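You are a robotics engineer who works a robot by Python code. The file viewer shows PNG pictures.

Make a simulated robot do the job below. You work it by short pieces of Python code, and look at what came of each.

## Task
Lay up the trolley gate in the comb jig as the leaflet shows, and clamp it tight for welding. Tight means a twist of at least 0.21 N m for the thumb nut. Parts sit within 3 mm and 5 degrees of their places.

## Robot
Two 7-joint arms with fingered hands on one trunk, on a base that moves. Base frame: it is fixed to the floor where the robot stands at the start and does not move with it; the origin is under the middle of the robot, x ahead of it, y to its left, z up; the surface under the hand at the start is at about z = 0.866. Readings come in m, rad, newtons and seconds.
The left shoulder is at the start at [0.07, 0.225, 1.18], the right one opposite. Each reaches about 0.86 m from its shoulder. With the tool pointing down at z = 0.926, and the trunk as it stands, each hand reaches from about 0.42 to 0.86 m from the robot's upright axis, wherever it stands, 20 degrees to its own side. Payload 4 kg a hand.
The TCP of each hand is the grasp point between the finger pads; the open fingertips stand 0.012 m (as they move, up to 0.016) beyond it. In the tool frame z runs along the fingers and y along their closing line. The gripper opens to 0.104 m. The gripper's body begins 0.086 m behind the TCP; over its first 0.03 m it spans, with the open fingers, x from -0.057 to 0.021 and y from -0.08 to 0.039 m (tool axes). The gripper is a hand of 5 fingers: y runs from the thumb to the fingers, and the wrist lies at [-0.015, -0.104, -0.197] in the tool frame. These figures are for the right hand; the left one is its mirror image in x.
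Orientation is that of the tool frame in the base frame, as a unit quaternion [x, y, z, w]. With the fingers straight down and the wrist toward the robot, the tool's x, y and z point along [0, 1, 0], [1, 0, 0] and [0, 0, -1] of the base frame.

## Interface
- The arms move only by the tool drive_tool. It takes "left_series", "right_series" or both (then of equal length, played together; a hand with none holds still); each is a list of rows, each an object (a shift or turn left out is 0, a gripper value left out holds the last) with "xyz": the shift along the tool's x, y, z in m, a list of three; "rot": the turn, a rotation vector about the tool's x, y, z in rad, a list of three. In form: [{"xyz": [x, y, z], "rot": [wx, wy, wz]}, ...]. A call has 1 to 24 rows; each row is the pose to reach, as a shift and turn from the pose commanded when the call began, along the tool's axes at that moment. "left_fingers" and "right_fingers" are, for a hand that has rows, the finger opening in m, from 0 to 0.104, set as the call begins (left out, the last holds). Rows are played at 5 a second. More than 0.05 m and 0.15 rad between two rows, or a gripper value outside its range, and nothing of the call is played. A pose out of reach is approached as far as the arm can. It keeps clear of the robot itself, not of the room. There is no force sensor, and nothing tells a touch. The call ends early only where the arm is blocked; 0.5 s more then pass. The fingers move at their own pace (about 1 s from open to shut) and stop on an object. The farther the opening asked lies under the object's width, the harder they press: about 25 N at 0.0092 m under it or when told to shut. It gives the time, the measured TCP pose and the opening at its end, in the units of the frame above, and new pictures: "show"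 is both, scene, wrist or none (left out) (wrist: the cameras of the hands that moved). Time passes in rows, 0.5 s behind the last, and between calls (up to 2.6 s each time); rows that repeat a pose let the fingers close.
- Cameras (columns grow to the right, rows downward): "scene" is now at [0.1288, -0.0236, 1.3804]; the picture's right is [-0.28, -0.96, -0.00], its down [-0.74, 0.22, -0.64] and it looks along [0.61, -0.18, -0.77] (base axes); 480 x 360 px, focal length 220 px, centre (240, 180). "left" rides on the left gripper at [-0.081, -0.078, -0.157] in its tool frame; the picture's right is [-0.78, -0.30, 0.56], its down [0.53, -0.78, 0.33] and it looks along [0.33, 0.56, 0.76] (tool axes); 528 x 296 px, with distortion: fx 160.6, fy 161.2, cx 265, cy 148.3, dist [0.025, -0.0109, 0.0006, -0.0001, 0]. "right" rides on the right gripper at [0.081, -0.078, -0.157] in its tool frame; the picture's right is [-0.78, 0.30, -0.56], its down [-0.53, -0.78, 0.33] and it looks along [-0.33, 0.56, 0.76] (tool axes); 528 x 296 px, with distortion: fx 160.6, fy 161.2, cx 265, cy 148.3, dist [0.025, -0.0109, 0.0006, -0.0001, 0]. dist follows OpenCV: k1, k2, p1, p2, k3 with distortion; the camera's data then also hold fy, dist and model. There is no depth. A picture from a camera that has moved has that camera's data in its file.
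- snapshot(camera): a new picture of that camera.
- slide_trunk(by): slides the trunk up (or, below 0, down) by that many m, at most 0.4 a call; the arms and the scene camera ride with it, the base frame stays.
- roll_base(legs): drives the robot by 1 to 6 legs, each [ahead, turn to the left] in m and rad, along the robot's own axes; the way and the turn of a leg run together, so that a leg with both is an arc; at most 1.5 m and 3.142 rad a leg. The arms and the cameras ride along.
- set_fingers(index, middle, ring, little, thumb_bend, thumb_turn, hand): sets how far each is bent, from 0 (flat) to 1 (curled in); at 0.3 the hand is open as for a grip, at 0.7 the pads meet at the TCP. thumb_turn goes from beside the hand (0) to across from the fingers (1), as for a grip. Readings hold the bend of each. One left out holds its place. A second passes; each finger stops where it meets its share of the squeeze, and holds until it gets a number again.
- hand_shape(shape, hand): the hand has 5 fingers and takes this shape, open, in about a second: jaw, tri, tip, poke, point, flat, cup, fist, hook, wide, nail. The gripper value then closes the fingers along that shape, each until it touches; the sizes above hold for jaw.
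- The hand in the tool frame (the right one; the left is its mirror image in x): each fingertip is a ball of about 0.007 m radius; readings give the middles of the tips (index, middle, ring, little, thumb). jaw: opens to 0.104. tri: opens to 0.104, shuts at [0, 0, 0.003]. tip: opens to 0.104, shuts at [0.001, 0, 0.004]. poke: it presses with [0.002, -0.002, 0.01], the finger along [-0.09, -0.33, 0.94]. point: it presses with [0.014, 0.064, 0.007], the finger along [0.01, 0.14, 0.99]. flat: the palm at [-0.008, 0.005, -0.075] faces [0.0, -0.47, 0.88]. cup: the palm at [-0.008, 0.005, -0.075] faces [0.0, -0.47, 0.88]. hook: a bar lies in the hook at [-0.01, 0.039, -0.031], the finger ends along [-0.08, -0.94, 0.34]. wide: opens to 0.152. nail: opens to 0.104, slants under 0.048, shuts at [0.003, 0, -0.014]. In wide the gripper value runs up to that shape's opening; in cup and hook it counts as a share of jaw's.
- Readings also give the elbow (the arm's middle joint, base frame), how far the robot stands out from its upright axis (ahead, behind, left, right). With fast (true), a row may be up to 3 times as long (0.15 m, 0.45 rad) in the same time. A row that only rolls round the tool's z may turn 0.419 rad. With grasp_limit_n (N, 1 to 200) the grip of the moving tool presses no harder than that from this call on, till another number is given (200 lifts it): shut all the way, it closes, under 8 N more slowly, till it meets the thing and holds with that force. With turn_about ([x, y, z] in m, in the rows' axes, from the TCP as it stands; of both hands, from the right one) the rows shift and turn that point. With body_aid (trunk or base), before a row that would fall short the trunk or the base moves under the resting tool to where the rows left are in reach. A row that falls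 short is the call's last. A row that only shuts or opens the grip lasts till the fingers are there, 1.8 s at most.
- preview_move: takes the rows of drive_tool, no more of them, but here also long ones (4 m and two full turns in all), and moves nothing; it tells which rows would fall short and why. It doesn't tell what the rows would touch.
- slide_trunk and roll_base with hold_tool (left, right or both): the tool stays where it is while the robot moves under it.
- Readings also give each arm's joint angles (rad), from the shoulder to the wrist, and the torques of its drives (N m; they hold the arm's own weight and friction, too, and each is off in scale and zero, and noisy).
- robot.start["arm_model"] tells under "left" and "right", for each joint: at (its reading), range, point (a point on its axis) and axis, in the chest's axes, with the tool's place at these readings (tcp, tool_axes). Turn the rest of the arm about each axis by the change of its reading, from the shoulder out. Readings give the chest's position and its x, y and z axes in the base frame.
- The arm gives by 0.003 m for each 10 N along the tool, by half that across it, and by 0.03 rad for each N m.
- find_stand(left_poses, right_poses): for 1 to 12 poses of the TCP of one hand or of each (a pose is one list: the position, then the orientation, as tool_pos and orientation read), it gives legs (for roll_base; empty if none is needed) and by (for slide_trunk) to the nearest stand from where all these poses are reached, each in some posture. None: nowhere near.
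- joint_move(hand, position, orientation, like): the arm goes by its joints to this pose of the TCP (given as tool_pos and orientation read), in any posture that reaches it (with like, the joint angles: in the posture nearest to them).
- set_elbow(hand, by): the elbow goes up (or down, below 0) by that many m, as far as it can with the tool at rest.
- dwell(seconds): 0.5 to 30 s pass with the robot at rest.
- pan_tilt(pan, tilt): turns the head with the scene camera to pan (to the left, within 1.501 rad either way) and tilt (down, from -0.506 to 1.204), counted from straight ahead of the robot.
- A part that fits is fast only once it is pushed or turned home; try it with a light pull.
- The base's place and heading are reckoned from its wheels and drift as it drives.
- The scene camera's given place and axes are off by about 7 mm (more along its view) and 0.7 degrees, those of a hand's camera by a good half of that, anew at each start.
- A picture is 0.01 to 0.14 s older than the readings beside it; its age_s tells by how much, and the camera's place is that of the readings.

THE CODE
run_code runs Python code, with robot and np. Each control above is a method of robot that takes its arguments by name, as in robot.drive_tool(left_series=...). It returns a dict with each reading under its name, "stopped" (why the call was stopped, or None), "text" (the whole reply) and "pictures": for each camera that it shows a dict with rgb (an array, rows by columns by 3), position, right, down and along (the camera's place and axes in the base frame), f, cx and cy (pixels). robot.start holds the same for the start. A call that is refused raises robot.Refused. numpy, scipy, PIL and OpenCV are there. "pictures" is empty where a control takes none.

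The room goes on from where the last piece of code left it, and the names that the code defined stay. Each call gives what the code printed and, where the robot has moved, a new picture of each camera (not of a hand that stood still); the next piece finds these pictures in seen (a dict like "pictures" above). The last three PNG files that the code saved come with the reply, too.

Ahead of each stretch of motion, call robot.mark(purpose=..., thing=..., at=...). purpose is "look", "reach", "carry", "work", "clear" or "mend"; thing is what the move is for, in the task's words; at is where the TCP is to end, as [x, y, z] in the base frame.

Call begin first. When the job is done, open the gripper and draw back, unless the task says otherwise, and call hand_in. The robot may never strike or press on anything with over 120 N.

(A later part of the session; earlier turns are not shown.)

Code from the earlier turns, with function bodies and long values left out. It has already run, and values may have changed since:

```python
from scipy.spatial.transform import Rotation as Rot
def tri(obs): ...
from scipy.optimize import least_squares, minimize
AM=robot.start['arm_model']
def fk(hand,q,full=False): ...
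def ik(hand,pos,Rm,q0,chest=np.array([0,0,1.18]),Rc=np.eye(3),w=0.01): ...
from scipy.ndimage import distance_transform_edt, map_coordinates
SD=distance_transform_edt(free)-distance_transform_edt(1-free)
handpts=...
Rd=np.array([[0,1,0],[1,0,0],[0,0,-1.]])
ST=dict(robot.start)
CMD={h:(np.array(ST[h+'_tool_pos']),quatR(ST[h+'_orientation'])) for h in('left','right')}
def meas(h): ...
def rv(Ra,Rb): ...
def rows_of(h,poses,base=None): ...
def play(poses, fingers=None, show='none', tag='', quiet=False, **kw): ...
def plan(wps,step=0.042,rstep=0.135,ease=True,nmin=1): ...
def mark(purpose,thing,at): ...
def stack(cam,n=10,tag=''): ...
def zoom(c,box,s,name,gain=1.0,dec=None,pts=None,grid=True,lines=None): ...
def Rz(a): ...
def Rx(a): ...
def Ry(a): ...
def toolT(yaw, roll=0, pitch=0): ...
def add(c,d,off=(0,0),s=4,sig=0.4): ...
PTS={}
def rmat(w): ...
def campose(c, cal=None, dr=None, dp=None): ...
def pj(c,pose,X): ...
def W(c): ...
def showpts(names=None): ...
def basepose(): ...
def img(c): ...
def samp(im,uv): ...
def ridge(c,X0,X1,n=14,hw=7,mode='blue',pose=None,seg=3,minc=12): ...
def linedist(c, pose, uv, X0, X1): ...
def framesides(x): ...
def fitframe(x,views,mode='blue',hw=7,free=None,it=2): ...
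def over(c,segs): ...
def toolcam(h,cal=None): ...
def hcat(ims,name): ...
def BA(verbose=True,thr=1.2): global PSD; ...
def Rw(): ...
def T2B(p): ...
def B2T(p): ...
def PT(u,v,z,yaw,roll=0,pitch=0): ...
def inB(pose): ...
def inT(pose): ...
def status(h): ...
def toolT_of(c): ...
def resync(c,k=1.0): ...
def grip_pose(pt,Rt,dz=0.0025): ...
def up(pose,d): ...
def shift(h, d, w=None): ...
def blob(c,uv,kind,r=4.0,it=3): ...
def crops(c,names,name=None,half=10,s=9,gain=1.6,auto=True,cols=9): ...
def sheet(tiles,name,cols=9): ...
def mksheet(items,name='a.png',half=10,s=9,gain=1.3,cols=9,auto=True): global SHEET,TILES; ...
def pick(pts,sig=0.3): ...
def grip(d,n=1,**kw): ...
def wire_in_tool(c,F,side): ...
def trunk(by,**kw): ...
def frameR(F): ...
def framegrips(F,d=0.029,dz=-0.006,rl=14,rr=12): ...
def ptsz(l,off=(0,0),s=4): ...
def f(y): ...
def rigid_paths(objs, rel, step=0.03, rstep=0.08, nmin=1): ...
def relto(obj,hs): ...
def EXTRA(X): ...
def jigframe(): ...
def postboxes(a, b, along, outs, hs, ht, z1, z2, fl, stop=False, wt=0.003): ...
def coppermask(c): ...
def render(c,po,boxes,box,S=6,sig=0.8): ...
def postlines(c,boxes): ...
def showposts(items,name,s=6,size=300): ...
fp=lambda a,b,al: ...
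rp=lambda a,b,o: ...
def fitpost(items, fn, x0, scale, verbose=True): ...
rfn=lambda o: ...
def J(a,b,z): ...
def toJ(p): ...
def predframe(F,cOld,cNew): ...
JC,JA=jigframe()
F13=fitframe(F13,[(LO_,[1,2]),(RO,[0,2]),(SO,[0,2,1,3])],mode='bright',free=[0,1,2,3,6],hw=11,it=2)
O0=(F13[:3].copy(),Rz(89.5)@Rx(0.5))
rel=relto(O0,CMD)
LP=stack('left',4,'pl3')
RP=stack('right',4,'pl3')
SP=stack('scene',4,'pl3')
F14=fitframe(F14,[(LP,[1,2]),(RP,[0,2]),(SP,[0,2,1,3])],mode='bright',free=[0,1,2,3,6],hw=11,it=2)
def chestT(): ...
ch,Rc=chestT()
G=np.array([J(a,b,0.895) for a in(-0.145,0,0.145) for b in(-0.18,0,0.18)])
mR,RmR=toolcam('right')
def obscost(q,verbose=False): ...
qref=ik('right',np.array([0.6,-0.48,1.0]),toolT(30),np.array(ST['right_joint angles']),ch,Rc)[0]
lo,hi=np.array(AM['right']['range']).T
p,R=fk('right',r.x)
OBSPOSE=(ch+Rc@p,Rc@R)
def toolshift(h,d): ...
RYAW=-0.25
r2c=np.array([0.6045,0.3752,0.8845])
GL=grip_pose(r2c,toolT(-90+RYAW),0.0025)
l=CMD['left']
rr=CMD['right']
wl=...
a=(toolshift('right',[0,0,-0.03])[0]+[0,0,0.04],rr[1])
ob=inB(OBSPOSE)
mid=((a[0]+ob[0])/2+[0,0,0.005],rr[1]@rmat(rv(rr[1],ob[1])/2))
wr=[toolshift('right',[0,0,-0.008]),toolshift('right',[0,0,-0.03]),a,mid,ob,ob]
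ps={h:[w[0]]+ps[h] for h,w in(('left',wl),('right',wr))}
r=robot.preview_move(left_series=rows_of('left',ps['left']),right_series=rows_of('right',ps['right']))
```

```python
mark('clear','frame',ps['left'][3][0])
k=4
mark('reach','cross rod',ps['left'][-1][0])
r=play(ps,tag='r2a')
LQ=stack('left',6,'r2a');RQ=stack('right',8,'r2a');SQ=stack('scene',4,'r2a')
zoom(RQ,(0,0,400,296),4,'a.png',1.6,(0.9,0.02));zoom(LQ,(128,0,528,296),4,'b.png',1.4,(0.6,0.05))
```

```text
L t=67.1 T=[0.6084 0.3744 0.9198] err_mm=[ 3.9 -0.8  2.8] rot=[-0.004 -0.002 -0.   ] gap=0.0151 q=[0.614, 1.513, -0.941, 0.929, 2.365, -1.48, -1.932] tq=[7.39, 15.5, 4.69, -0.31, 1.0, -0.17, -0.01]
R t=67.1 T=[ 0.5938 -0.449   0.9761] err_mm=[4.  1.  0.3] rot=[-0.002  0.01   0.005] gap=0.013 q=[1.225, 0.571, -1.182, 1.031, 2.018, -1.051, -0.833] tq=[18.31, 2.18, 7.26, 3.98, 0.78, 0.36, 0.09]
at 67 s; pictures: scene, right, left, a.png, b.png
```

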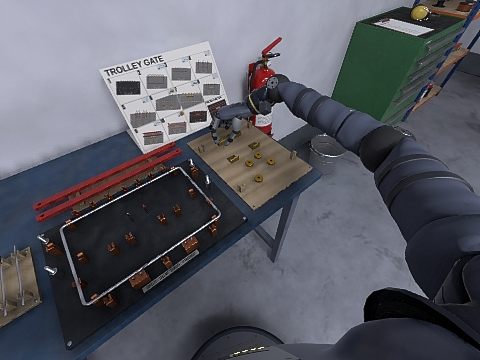

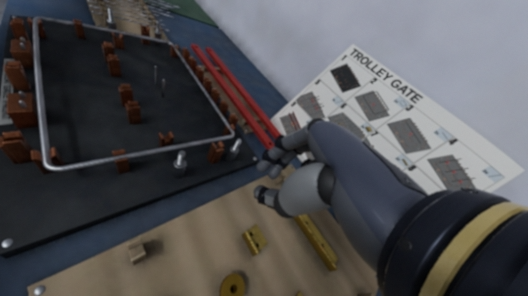

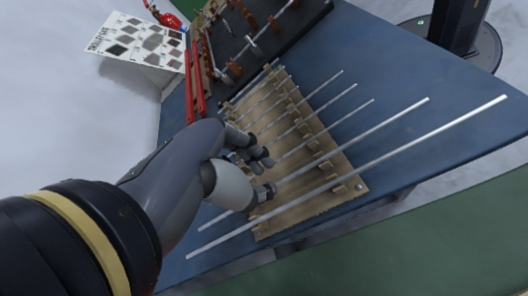

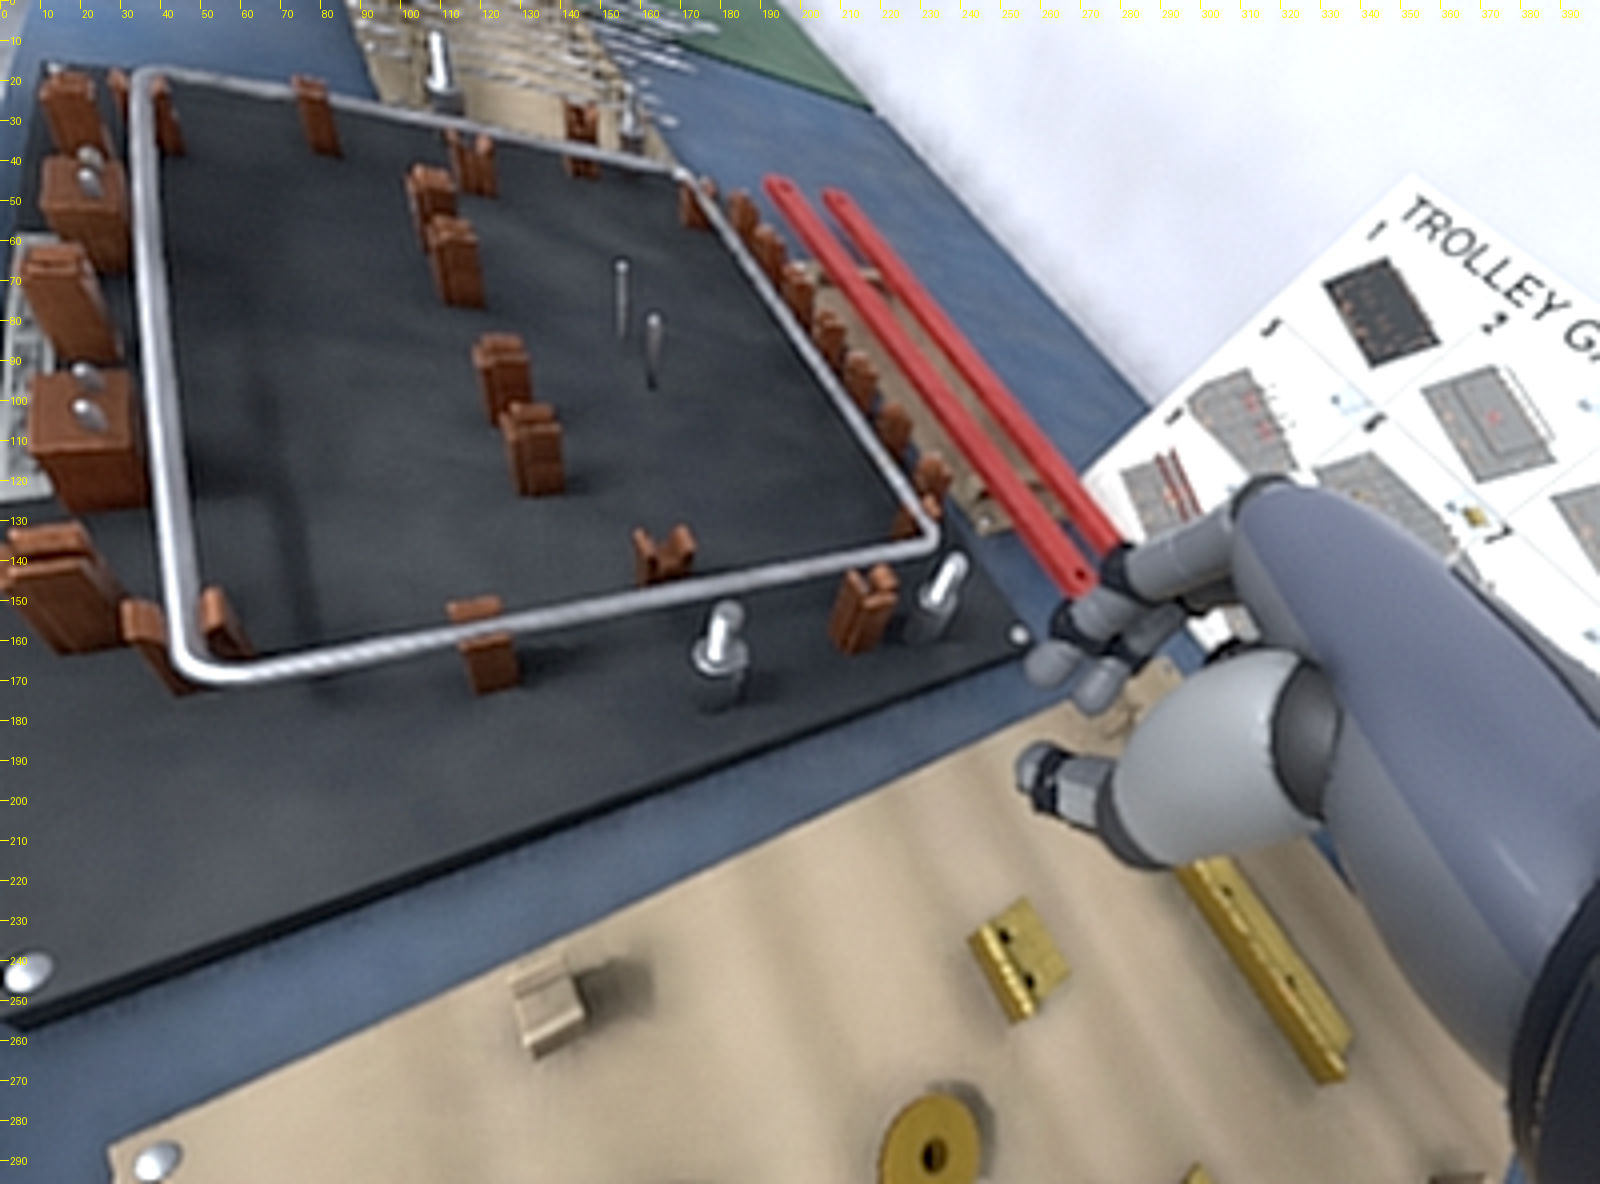

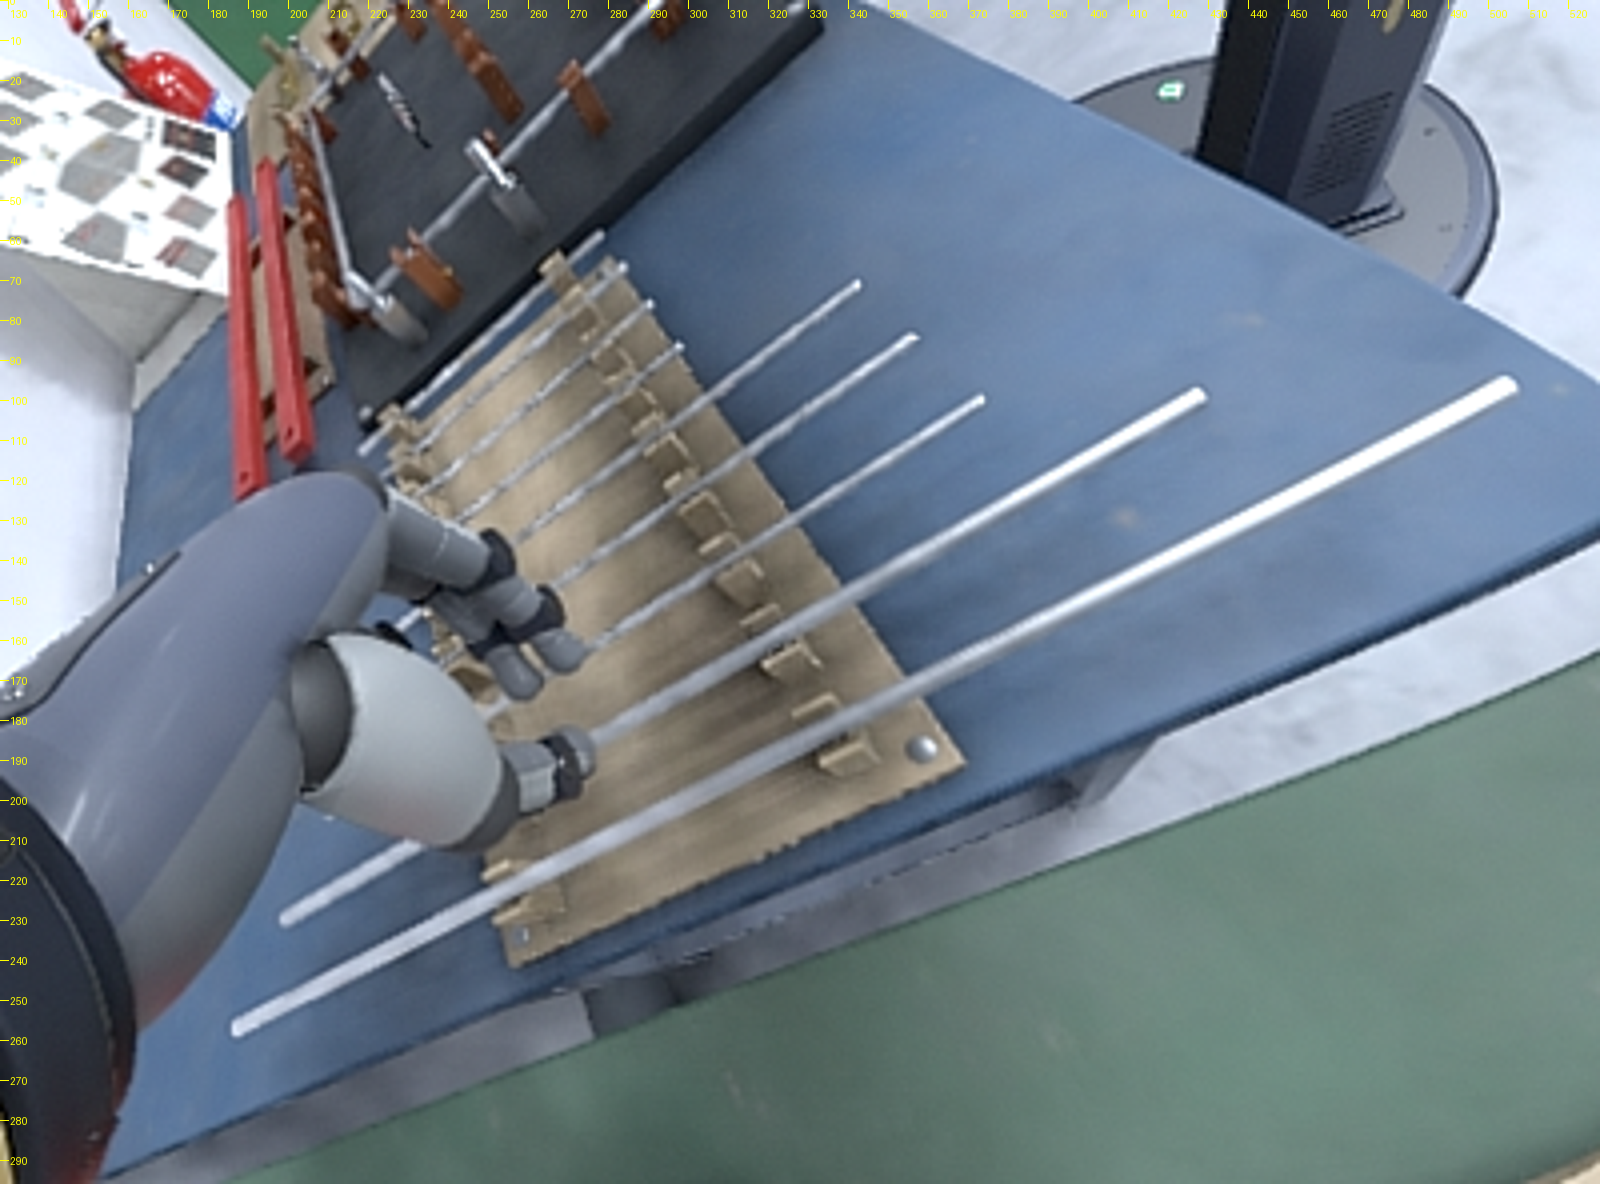

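```python
add(RQ,dict(sFR=(28,973),sBR=(1019,635),trFL=(158,1160),stFR=(728,612,.7),stBR=(956,561,.7),stFL=(436,36,.7),pinL=(622,265),pinR=(654,319),hAR=(1080,576),n1=(934,1154),pl1=(1227,891),pl2=(1290,981),t4=(84,407,.8),t3=(82,370,.8),t2=(87,177,.8),t1=(89,155,.8)))
add(LQ,dict(sBL=(366,413),stFL=(475,146,.7),hAL=(290,433),hBL=(246,479),r9n=(603,233),r9f=(360,453),r8n=(626,264),r7n=(652,302),r6n=(682,345),r5n=(860,284),r4n=(916,337),r3n=(983,399),r2n=(1202,394),r1n=(1510,383),r2f=(284,920),r1f=(236,1028)),(128,0))
BA(68);JC,JA=jigframe();showpts('r1n r1f r2n r2f'.split())
def skew(v): return np.array([[0,-v[2],v[1]],[v[2],0,-v[0]],[-v[1],v[0],0]])
KF={h:dict(P=np.diag([0.003**2]*3+[0.004**2]*3),p=CMD[h][0].copy()) for h in CMD}
def kf(h,pose=None,sp=0.0009,sr=0.005,quiet=False):
    k=KF[h];pc,Rc=CMD[h];F=np.eye(6);F[:3,3:]=-skew(pc-k['p'])
    Pm=F@k['P']@F.T+np.diag([(0.0002+0.002*np.linalg.norm(pc-k['p']))**2]*3+[0.0003**2]*3)
    p,R=pose if pose is not None else meas(h)
    z=np.r_[p-pc,Rot.from_matrix(R@Rc.T).as_rotvec()]
    K=Pm@np.linalg.inv(Pm+np.diag([sp**2]*3+[sr**2]*3));d=K@z
    k['P']=(np.eye(6)-K)@Pm;CMD[h]=(pc+d[:3],rmat(d[3:])@Rc);k['p']=CMD[h][0].copy()
    if not quiet: print(h,'kf z',np.round(Rw().T@z[:3]*1000,1),np.round(Rw().T@z[3:]*1000,1),'d',np.round(Rw().T@d[:3]*1000,1),np.round(Rw().T@d[3:]*1000,1))
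def kfc(c,**k): kf(c['cam'],inB(toolT_of(c)),**k)
kfc(LQ);kfc(RQ)
def endpx(c,pose,E,d,r):
    # picture point where the rod's outline ends, on its axis
    n=pose[0]-E;n=n-d*(n@d);n/=np.linalg.norm(n)
    q=pj(c,pose,np.array([E,E+d*0.005,E+r*n,E-r*n]));t=(q[1]-q[0])/np.linalg.norm(q[1]-q[0])
    return (q[2] if (q[2]-q[0])@t>(q[3]-q[0])@t else q[3]),t
def findend(c,pose,E,d,r,hw=7,off=None):
    q,t=endpx(c,pose,E,d,r);H,Wd=c['rgb'].shape[:2]
    if not(3<q[0]<Wd-3 and 3<q[1]<H-3): return None
    k=np.arange(-hw,hw+.01,0.25);nn=np.array([-t[1],t[0]])
    g=samp(img(c),q+k[:,None,None]*t+np.array([-.5,0,.5])[None,:,None]*nn).mean(1).sum(1)
    dg=np.convolve(-np.gradient(g),np.ones(3)/3,'same');dg[:3]=0;dg[-3:]=0;j=np.argmax(dg*np.exp(-(k/hw)**2));
    l=max(0,j-6);w=np.clip(dg[l:j+7]-0.4*dg[j],0,None)
    if dg[j]<4: return None
    return q+t*(k[l:j+7]@w)/w.sum(),t,dg[j]
def roddir(x): return np.array([np.cos(x[3])*np.cos(x[4]),np.sin(x[3])*np.cos(x[4]),np.sin(x[4])])
def fitrod(x,L,rad,views,prior=None,it=3,hw=6,verbose=True,mode='bright'):
    # x: centre, heading, slope. views: (picture, [(s0,s1),..] stretches in m from the centre, ends to use)
    x=np.array(x,float);x00=x.copy()
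    for k in range(it):
        d=roddir(x);D=[];E=[]
        for c,segs,ends in views:
            po=campose(c);pts=[]
            for s0,s1 in segs: pts+=ridge(c,x[:3]+s0*d,x[:3]+s1*d,n=max(3,int(abs(s1-s0)/0.008)),hw=hw+(2 if rad>0.0025 else 0) if c['cam']!='scene' else 4,mode=mode,pose=po,seg=2,minc=8)
            if len(pts)>=2: D.append((c,po,np.array([p[0] for p in pts])))
            if k>0:
                for e in ends:
                    o=findend(c,po,x[:3]+e*L/2*d,e*d,rad)
                    if o: E.append((c,po,e,o[0],o[1]))
        def f(y):
            d=roddir(y);r=[linedist(c,po,uv,y[:3]-0.1*d,y[:3]+0.1*d)/(0.35*np.sqrt(len(uv)/3)) for c,po,uv in D]
            r+=[np.array([(endpx(c,po,y[:3]+e*L/2*d,e*d,rad)[0]-q)@t/0.35]) for c,po,e,q,t in E]
            r.append((y-x00)/np.array([.01,.01,.01,.1,.1]))
            if prior: r.append(prior(y))
            return np.concatenate(r)
        x=least_squares(f,x,loss='soft_l1',x_scale=[.001]*3+[.005]*2).x
    d=roddir(x)
    if verbose:
        print('  lines',[(c['id'],len(uv),float(np.median(linedist(c,po,uv,x[:3]-0.1*d,x[:3]+0.1*d)).round(2)),float(np.std(linedist(c,po,uv,x[:3]-0.1*d,x[:3]+0.1*d)).round(2))) for c,po,uv in D],'ends',[(c['id'],e,float(((endpx(c,po,x[:3]+e*L/2*d,e*d,rad)[0]-q)@t).round(2))) for c,po,e,q,t in E])
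    return x
def rodseg(x,L): d=roddir(x);return [(x[:3]-L/2*d,x[:3]+L/2*d)]
def rod_in_tool(c,x):
    p,R=toolT_of(c);return R.T@(x[:3]-p),R.T@roddir(x)
for L_ in (0.348,0.35,0.352):
    x=fitrod([0.6045,0.3752,0.8842,-0.004,0],L_,0.003,[(LQ,[(-0.17,-0.09),(-0.05,-0.02),(0.12,0.17)],[-1,1])],prior=lambda y:np.array([(y[2]-0.8840)/0.0003,y[4]/0.001]));print(L_,x)
for L_ in (0.416,0.418,0.42):
    x=fitrod([0.6045,0.407,0.8842,-0.004,0],L_,0.003,[(LQ,[(-0.2,-0.09),(-0.05,0.05),(0.09,0.2)],[-1,1])],prior=lambda y:np.array([(y[2]-0.8840)/0.0003,y[4]/0.001]));print(L_,x)
```

```text
scene [ 0.5  6.9 -4.2 11.9  3.   7.7] sd [1.1 1.5 1.  2.1 1.4 1. ]
left [ 2.2  1.  -2.  -4.3 -4.8  0.8] sd [0.5 0.5 0.8 1.2 0.9 1. ]
right [-2.6 -1.   2.6  0.5 -1.6 -5.1] sd [0.4 0.4 0.8 1.1 1.  0.9]
drift 2 [  1.1  -1.5 -10.6]
drift 3 [-3.  -1.7  8.8]
drift 4 [-2.1 -0.4 -4. ]
drift 5 [-2.7 -0.2  0.6]
69 left r2a rms 0.21 [-0.2 -0.2  1.  -0.8 -0.3  0.2] []
70 right r2a rms 0.29 [-0.5  0.2 -0.1  0.   0.1  0.3] []
r1n [395.4 407.  883.3] [0.7 0.7 1.1]
r1f [815.1 404.8 884.3] [1.8 0.8 1.4]
r2n [429.5 376.1 883.9] [0.6 0.6 1. ]
r2f [780.3 374.7 884.7] [1.6 0.8 1.4]
left kf z [ 3.7 -1.6  3.2] [-5.3 -2.   0.7] d [ 3.4 -1.5  3. ] [-2.1 -0.8  0.3]
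right kf z [3.8 1.4 0.4] [-1.3 10.9  4.8] d [3.4 1.3 0.3] [-0.5  4.3  1.9]
  lines [(69, 19, 0.08, 0.13)] ends [(69, -1, -0.08), (69, 1, -0.31)]
0.348 [ 0.6047  0.3753  0.8842 -0.003   0.0001]
  lines [(69, 19, -0.05, 0.13)] ends [(69, -1, 0.06), (69, 1, 0.22)]
0.35 [ 0.6056  0.375   0.8839 -0.0043 -0.0001]
  lines [(69, 19, -0.08, 0.14)] ends [(69, -1, 0.11), (69, 1, 0.93)]
0.352 [ 0.6064  0.3749  0.8837 -0.0047 -0.0002]
  lines [(69, 38, -0.01, 0.22)] ends [(69, -1, -0.03), (69, 1, -0.14)]
0.416 [ 0.6053  0.4062  0.8841 -0.0043  0.0001]
  lines [(69, 38, -0.12, 0.23)] ends [(69, -1, 0.07), (69, 1, 0.37)]
0.418 [ 0.6061  0.406   0.8838 -0.005  -0.0002]
  lines [(69, 38, -0.12, 0.21)] ends [(69, -1, 0.09), (69, 1, 1.07)]
0.42 [ 0.607   0.4059  0.8837 -0.0051 -0.0002]
at 67 s; pictures: none, as the robot has not moved
```

```python
def line_rows(h,target,fr):
    p0,R0_=CMD[h];p1,R1=target;w=rv(R0_,R1)
    return [(p0+(p1-p0)*f,R0_@rmat(w*f)) for f in fr]
r2c=np.array([0.6052,0.3751,0.884])
GL=grip_pose(r2c,toolT(-90-0.22),0.0025)
mark('reach','cross rod',T2B(GL[0]))
r=play({'left':[inB(up(GL,z)) for z in(0.022,0.011,0.003,0)]},{'left':0.014},tag='r2b')
c=stack('left',3,'r2b');kfc(c)
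xr=np.r_[r2c,-0.004,0];print(rod_in_tool(c,xr))
r=grip({'left':0},grasp_limit_n=7)
def tipsep(h):
    t=np.array(ST[h+'_fingertips']);return (t[0,1]+t[1,1])/2-t[4,1]
print('sep',tipsep('left'))
c=stack('left',3,'r2c')
zoom(c,(170,80,440,260),6,'a.png',1.6,lines=over(c,rodseg(xr,0.35)))
```

```text
L t=68.2 T=[0.6021 0.3738 0.8852] err_mm=[-3.1 -1.3 -1.3] rot=[-0.004 -0.002  0.001] gap=0.0151 q=[0.559, 1.475, -0.965, 0.892, 2.402, -1.429, -1.995] tq=[6.16, 15.08, 3.98, -0.82, 0.96, -0.33, -0.1]
left kf z [-2.9 -0.9 -1.3] [-5.1 -1.4  1.6] d [-1.5 -0.5 -0.7] [-1.6  0.   0.5]
(array([ 0.0029, -0.0009,  0.0012]), array([1.    , 0.0017, 0.0014]))
L t=69.6 T=[0.6028 0.3735 0.8853] err_mm=[-1.  -1.2 -0.5] rot=[-0.002 -0.002  0.001] gap=0.0015 q=[0.559, 1.473, -0.965, 0.892, 2.4, -1.428, -1.995] tq=[7.17, 15.57, 4.48, -0.89, 1.15, -0.36, -0.06]
   tips [[-8.7, 5.4, 4.3], [9.7, 7.0, 4.0], [0.2, -8.3, 3.1]] [0.7, 0.7, 0.98, 0.99, 0.69, 1.0]
sep 0.0145
at 70 s; pictures: scene, left, a.png
```

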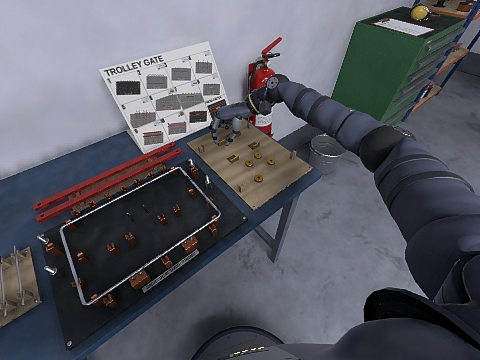

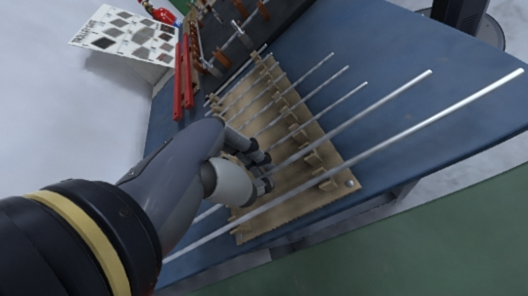

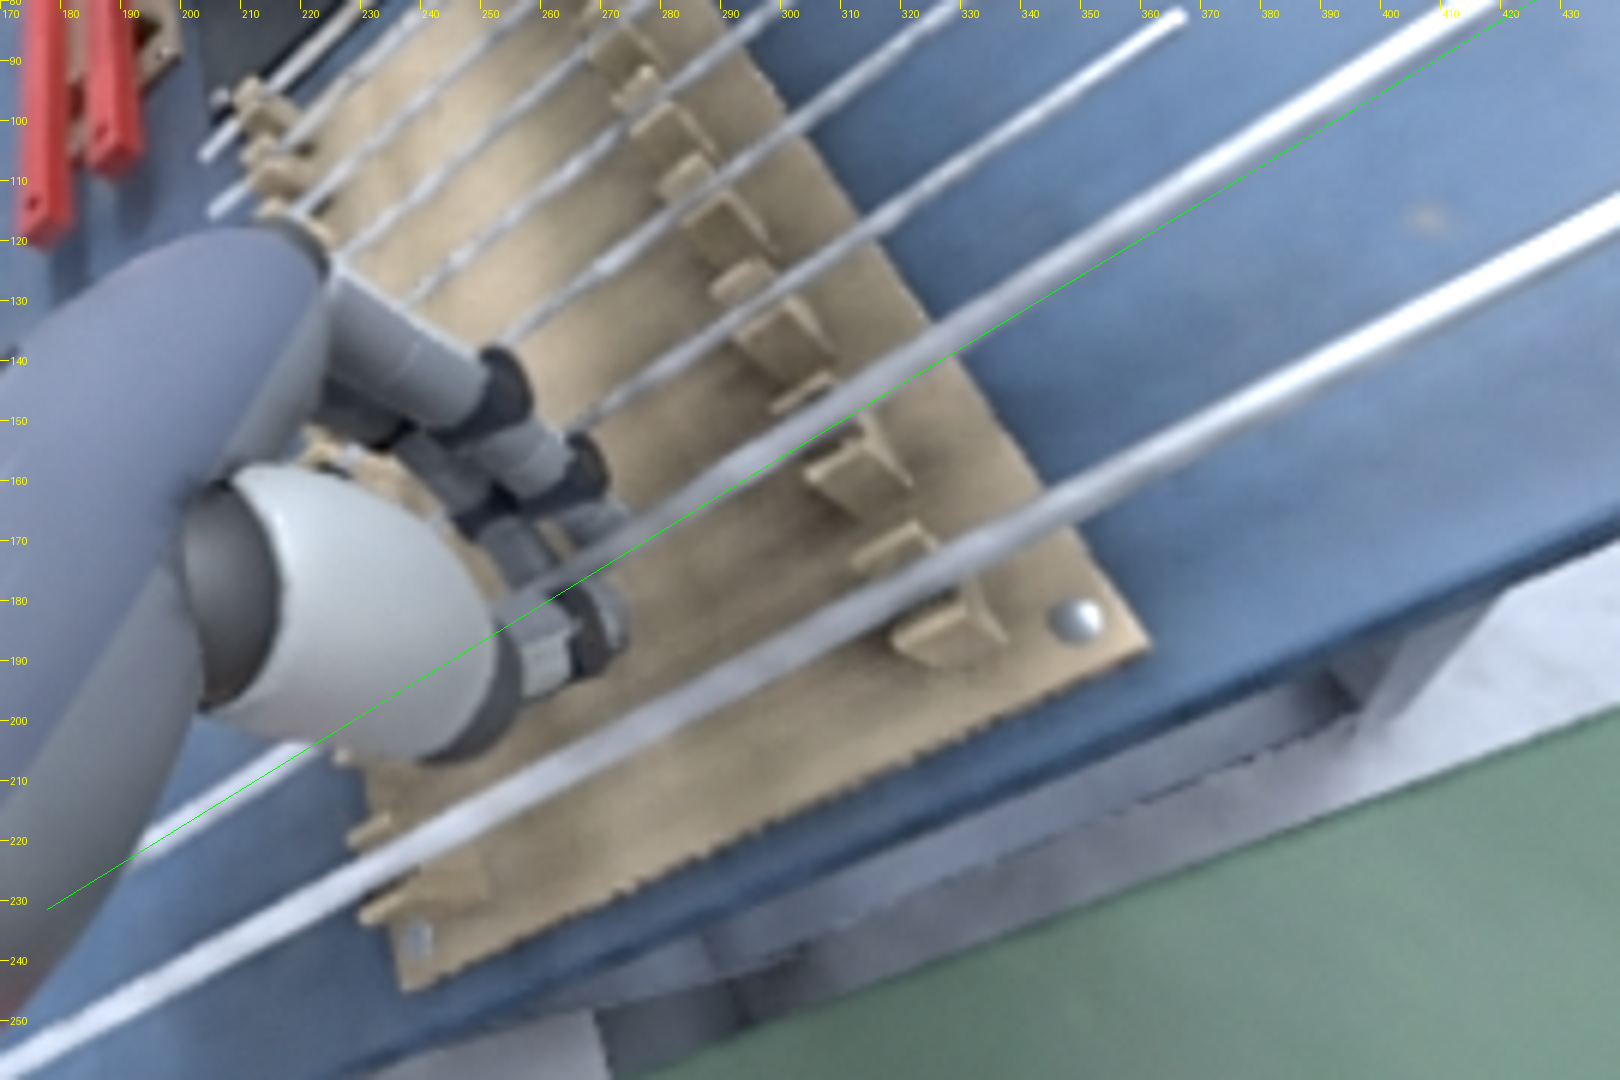

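```python
kfc(c,sp=0.0007)
tgt=grip_pose(J(0,-0.0025,0.915),toolT(JA),-0.001)
p0,R0_=inT(CMD['left'])
lift=[shift('left',[0,0,z]) for z in(0.003,0.011,0.027)]
mark('carry','cross rod',T2B(tgt[0]))
save_=CMD['left'];CMD['left']=lift[-1]
ps=plan({'left':[PT(0.60,0.36,0.955,-85),PT(0.56,0.08,0.965,-25),inB(up(tgt,0.035)),inB(tgt)]},step=0.04,rstep=0.125)['left'];CMD['left']=save_
ps=lift+ps[:-1]+line_rows('left',ps[-1],[1])
ps=ps[:-1]+[((ps[-2][0]*0.25+ps[-1][0]*0.75),ps[-1][1]),ps[-1]]
r=robot.preview_move(left_series=rows_of('left',ps));print(r['text'][:100],len(ps))
if 'every row' in r['text']:
    r=play({'left':ps},tag='r2d');print('sep',tipsep('left'))
    La=stack('left',4,'r2d');Ra=stack('right',6,'r2d');Sa=stack('scene',4,'r2d')
    p,R=toolT_of(La);d=R[:,0];x=np.r_[p+R@[0.0029,0,-0.001],np.arctan2(d[1],d[0]),np.arcsin(d[2])]
    x=fitrod(x,0.3495,0.003,[(La,[(-0.165,-0.03)],[-1]),(Ra,[(-0.165,-0.03)],[-1]),(Sa,[(-0.165,-0.06)],[])],hw=8)
    print(toJ(x[:3])*1000,np.degrees(x[3])-90-JA,np.degrees(x[4]),rod_in_tool(La,x))
    hcat([zoom(Ra,(60,0,280,200),4,None,2,(0.9,0.02),lines=over(Ra,rodseg(x,0.3495))),zoom(La,(230,20,460,220),4,None,1.8,lines=over(La,rodseg(x,0.3495)))],'a.png')
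```

```text
left kf z [-0.3 -0.6 -0.5] [-2.4 -2.4  0.8] d [-0.1 -0.3 -0.3] [-0.6 -0.5  0.2]
every row is in reach
left fingertips at the last pose, as now bent (base frame): [[0.509, -0.257, 0 21
L t=75.1 T=[ 0.5416 -0.137   0.9116] err_mm=[-1.4  0.3 -2.4] rot=[-0.001 -0.002 -0.003] gap=0.0002 q=[1.04, 0.682, -1.37, 2.093, 0.499, -1.73, 1.662] tq=[14.35, 2.79, 5.46, 3.24, -0.41, 0.03, -0.06]
sep 0.0079
  lines [(74, 8, 0.49, 3.19), (75, 8, -1.01, 3.03), (76, 9, -0.45, 1.32)] ends [(74, -1, -0.01), (75, -1, 0.01)]
[-10.4553  -8.5588 906.7587] 6.448441578936714 5.088665547504102 (array([-0.0069, -0.0097,  0.0051]), array([ 0.9895, -0.1135, -0.0894]))
at 75 s; pictures: scene, left, a.png
```

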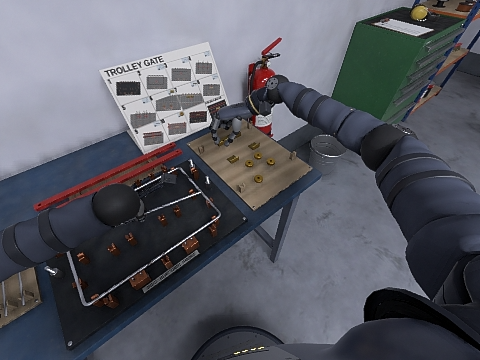

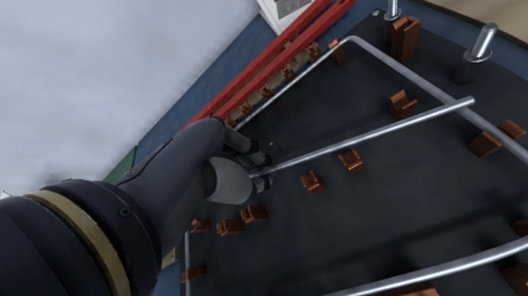

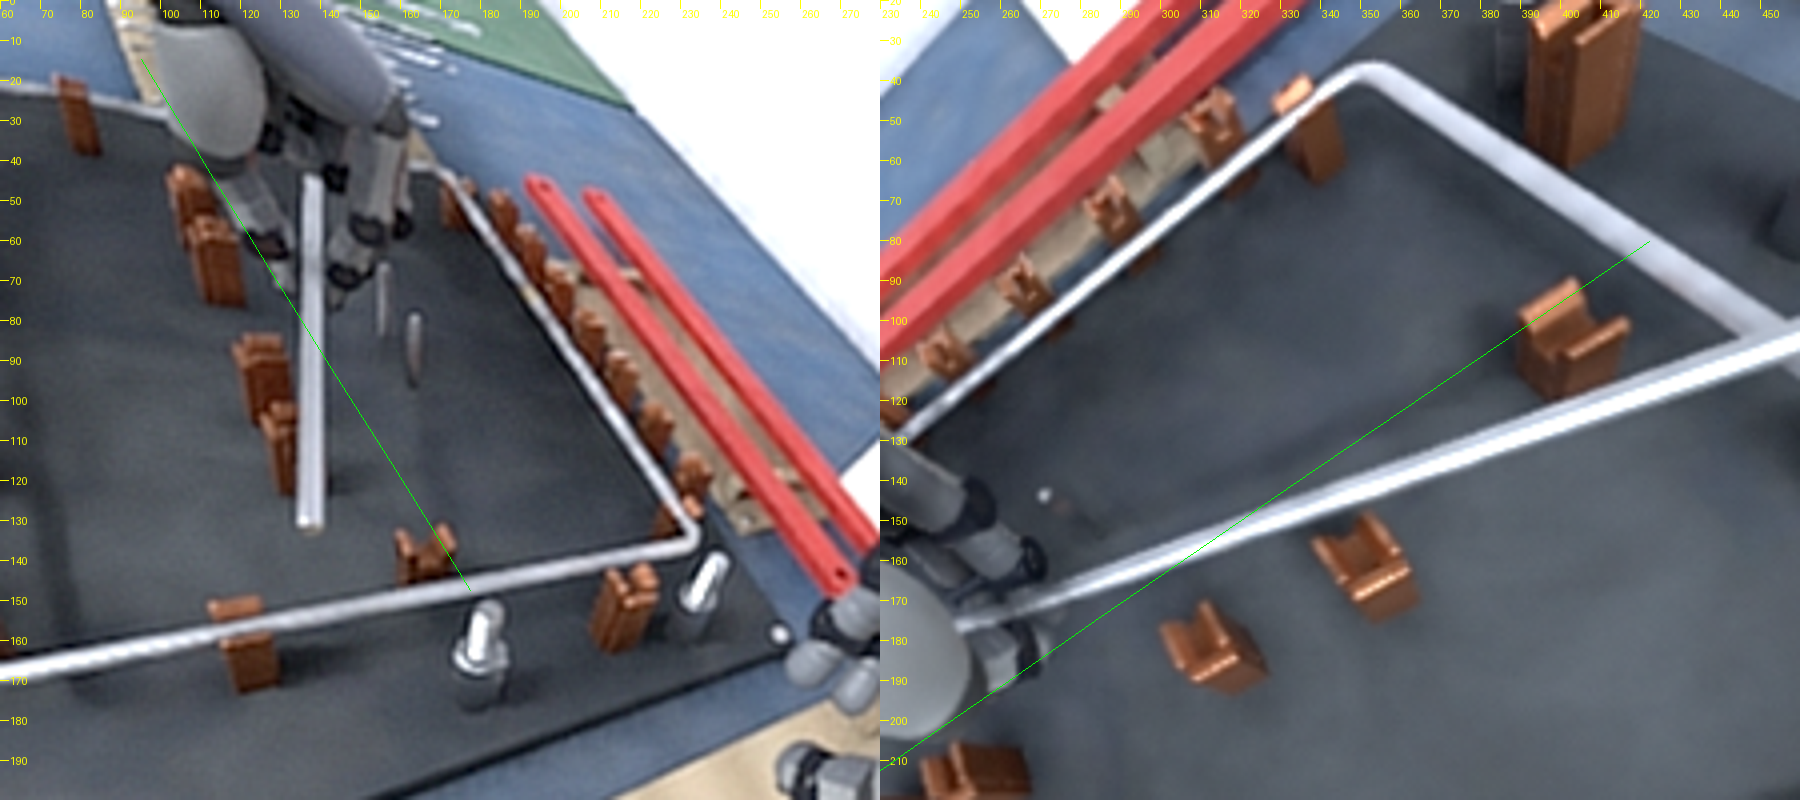

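```python
E,e=tri([(W(Ra),137.7,130.7),(W(La),473,100)]);print(toJ(E),e)
p,R=toolT_of(La);c0=p+R@[0,0,-0.007];d=(c0-E)/np.linalg.norm(c0-E)
x=np.r_[E+d*0.1747,np.arctan2(d[1],d[0]),np.arcsin(d[2])]
x=fitrod(x,0.3495,0.003,[(La,[(-0.165,-0.03)],[-1]),(Ra,[(-0.165,-0.03),(0.04,0.16)],[-1,1])],hw=8)
print(toJ(x[:3])*1000,np.degrees(x[3])-90-JA,np.degrees(x[4]),rod_in_tool(La,x))
hcat([zoom(Ra,(60,0,280,200),4,None,2,(0.9,0.02),lines=over(Ra,rodseg(x,0.3495))),zoom(La,(260,20,490,220),4,None,1.8,lines=over(La,rodseg(x,0.3495)))],'a.png')
```

```text
[-0.0381 -0.1691  0.9261] [array([-1. ,  0.3]), array([-1.7, -1.2])]
  lines [(74, 16, -0.13, 0.56), (75, 30, 0.62, 1.99)] ends [(74, -1, -0.09), (75, -1, 2.2)]
[  1.692    0.4388 919.1344] -13.039693824552907 -1.8605011978352528 (array([ 0.0021,  0.0024, -0.0073]), array([0.9741, 0.2238, 0.0321]))
at 75 s; pictures: a.png
```

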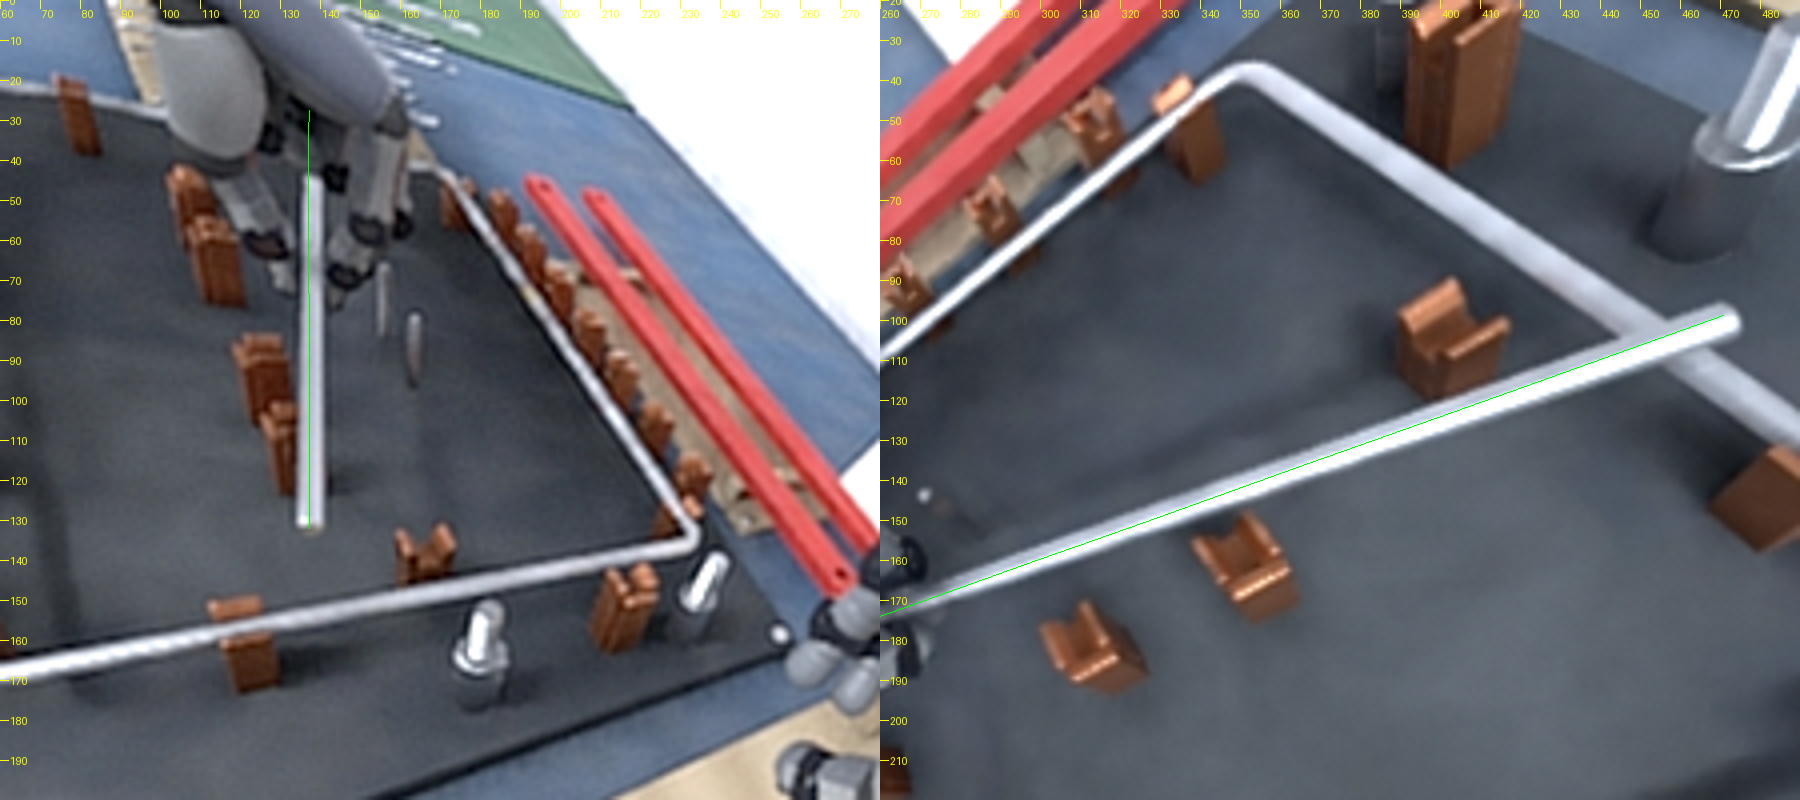

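```python
x=fitrod(x,0.3495,0.003,[(La,[(-0.165,-0.03)],[-1]),(Ra,[(-0.165,-0.02)],[-1])],hw=8)
print(toJ(x[:3])*1000,np.degrees(x[3])-90-JA,np.degrees(x[4]),rod_in_tool(La,x))
def rodpose(x): return (x[:3].copy(),Rz(np.degrees(x[3]))@Ry(-np.degrees(x[4])))
O0=rodpose(x);rel=relto(O0,['left'])
ps=rigid_paths([O0,(J(0,0,0.915),Rz(JA+90))],rel,step=0.006,rstep=0.05)
r=play(ps,tag='r2e');print('sep',tipsep('left'))
Lb=stack('left',4,'r2e');Ra=stack('right',6,'r2e')
def predrod(x,c0,c1):
    pc,d=rod_in_tool(c0,x);p,R=toolT_of(c1);d=R@d;return np.r_[p+R@pc,np.arctan2(d[1],d[0]),np.arcsin(d[2])]
x=fitrod(predrod(x,La,Lb),0.3495,0.003,[(Lb,[(-0.165,-0.03)],[-1]),(Ra,[(-0.165,-0.02)],[-1])],hw=8)
print(toJ(x[:3])*1000,np.degrees(x[3])-90-JA,np.degrees(x[4]),rod_in_tool(Lb,x))
hcat([zoom(Ra,(60,0,280,200),4,None,2,(0.9,0.02),lines=over(Ra,rodseg(x,0.3495))),zoom(Lb,(260,20,490,220),4,None,1.8,lines=over(Lb,rodseg(x,0.3495)))],'a.png')
```

```text
lines [(74, 16, -0.09, 0.5), (75, 18, 0.01, 0.5)] ends [(74, -1, -0.08), (75, -1, 0.95)]
[  3.6092   0.4483 915.0132] -13.91618191182844 -3.733998492328338 (array([ 0.0021,  0.0043, -0.0032]), array([0.969 , 0.2383, 0.0647]))
L t=76.9 T=[ 0.5405 -0.1374  0.9116] err_mm=[ 0.3  1.  -2.1] rot=[0.001 0.001 0.   ] gap=0.0002 q=[1.033, 0.545, -1.351, 1.998, 0.499, -1.976, 1.817] tq=[15.61, 1.71, 5.39, 2.76, -0.35, -0.3, -0.11]
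sep 0.0079
  lines [(77, 16, -0.03, 0.12), (78, 18, 0.14, 0.12)] ends [(77, -1, -0.0), (78, -1, 0.02)]
[  2.0503  -0.3242 913.5702] 0.4321286912086376 -0.16837608906234514 (array([ 0.0016,  0.0054, -0.0017]), array([0.9699, 0.2336, 0.0696]))
at 77 s; pictures: scene, left, a.png
```

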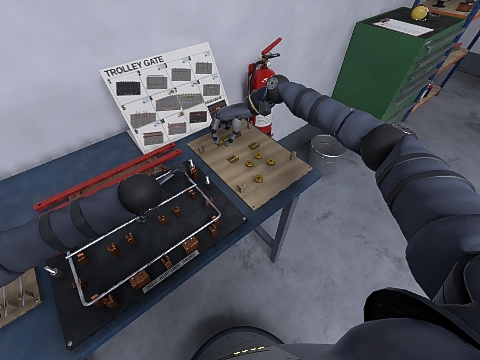

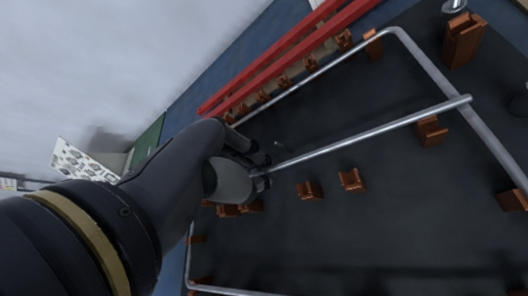

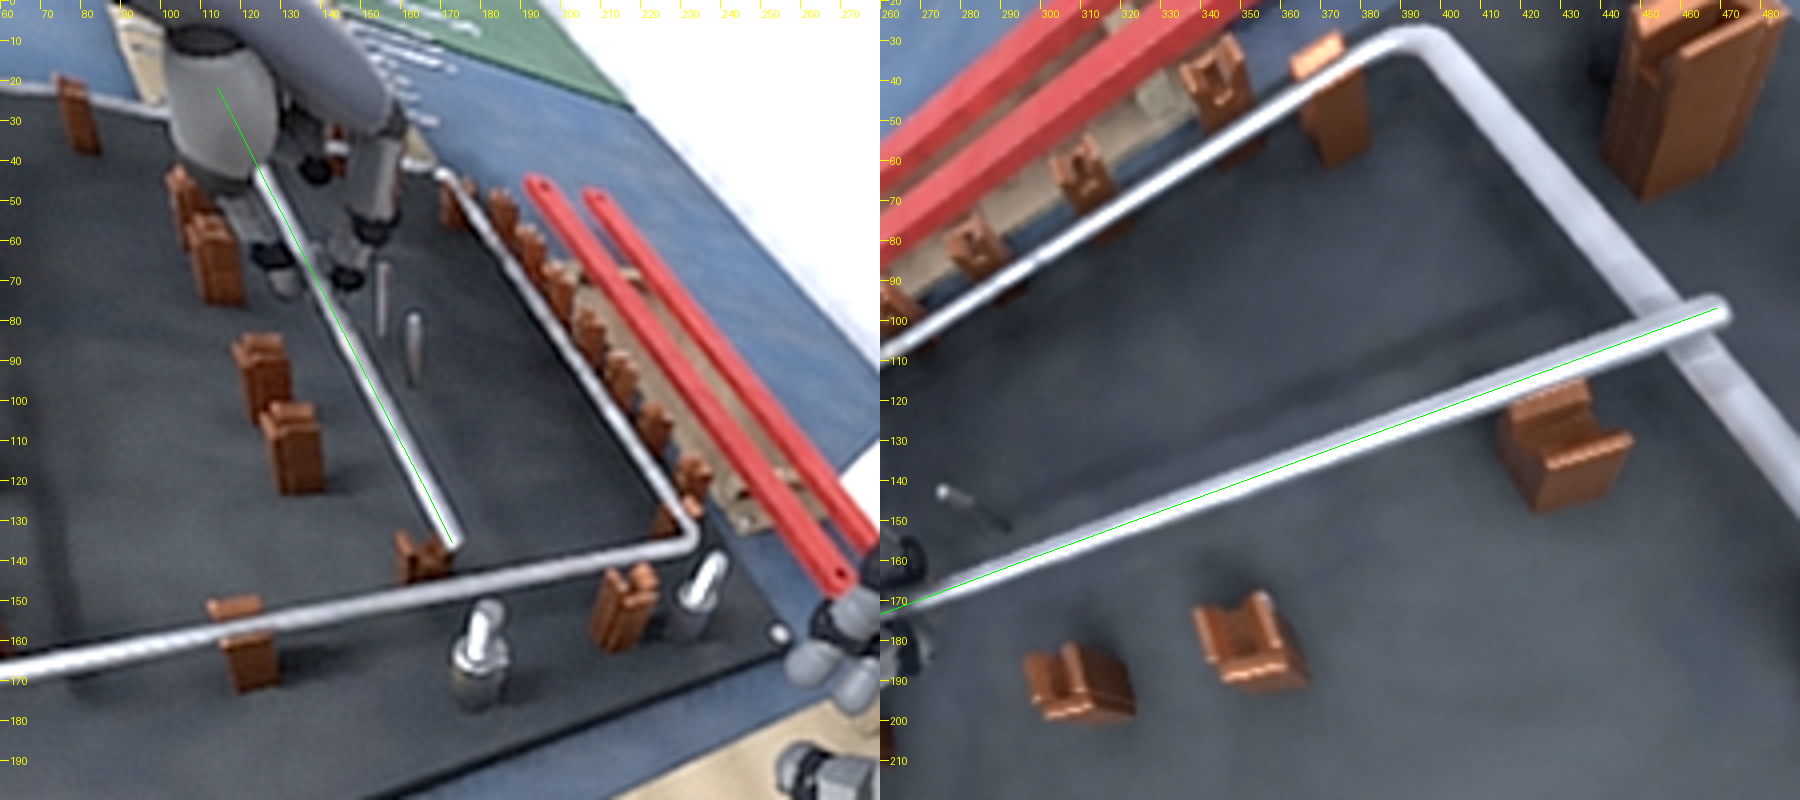

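```python
Sa=stack('scene',6,'r2e')
def gripprior(c,y=0.0,z=-0.007,sy=0.002,sz=0.0015):
    p,R=toolT_of(c)
    def f(x):
        pc=R.T@(x[:3]-p);d=R.T@roddir(x);q=pc-d*pc[0]/d[0];return np.array([(q[1]-y)/sy,(q[2]-z)/sz])
    return f
for pr in (None,gripprior(Lb)):
    x=fitrod(x,0.3495,0.003,[(Lb,[(-0.165,-0.03)],[-1]),(Ra,[(-0.165,-0.02)],[-1]),(Sa,[(0.05,0.165),(-0.16,-0.09)],[1])],hw=8,prior=pr)
    print(toJ(x[:3])*1000,np.degrees(x[3])-90-JA,np.degrees(x[4]),rod_in_tool(Lb,x))
zoom(Sa,(40,160,240,320),8,'a.png',1.6,lines=over(Sa,rodseg(x,0.3495)))
```

```text
lines [(77, 16, -0.03, 0.12), (78, 18, 0.22, 0.09), (79, 22, -0.12, 0.16)] ends [(77, -1, -0.04), (78, -1, 0.03), (79, 1, -0.16)]
[ -0.1793  -0.3855 918.8547] 1.1834485494961111 1.6266939189489145 (array([ 0.0024,  0.0033, -0.0069]), array([0.9745, 0.2212, 0.0383]))
  lines [(77, 16, -0.02, 0.14), (78, 18, 0.21, 0.08), (79, 22, -0.12, 0.16)] ends [(77, -1, -0.03), (78, -1, 0.04), (79, 1, -0.09)]
[ -0.3322  -0.4077 919.0554] 1.2437632219288215 1.6924327300521773 (array([ 0.0024,  0.0032, -0.0071]), array([0.9747, 0.2202, 0.0371]))
at 77 s; pictures: a.png
```

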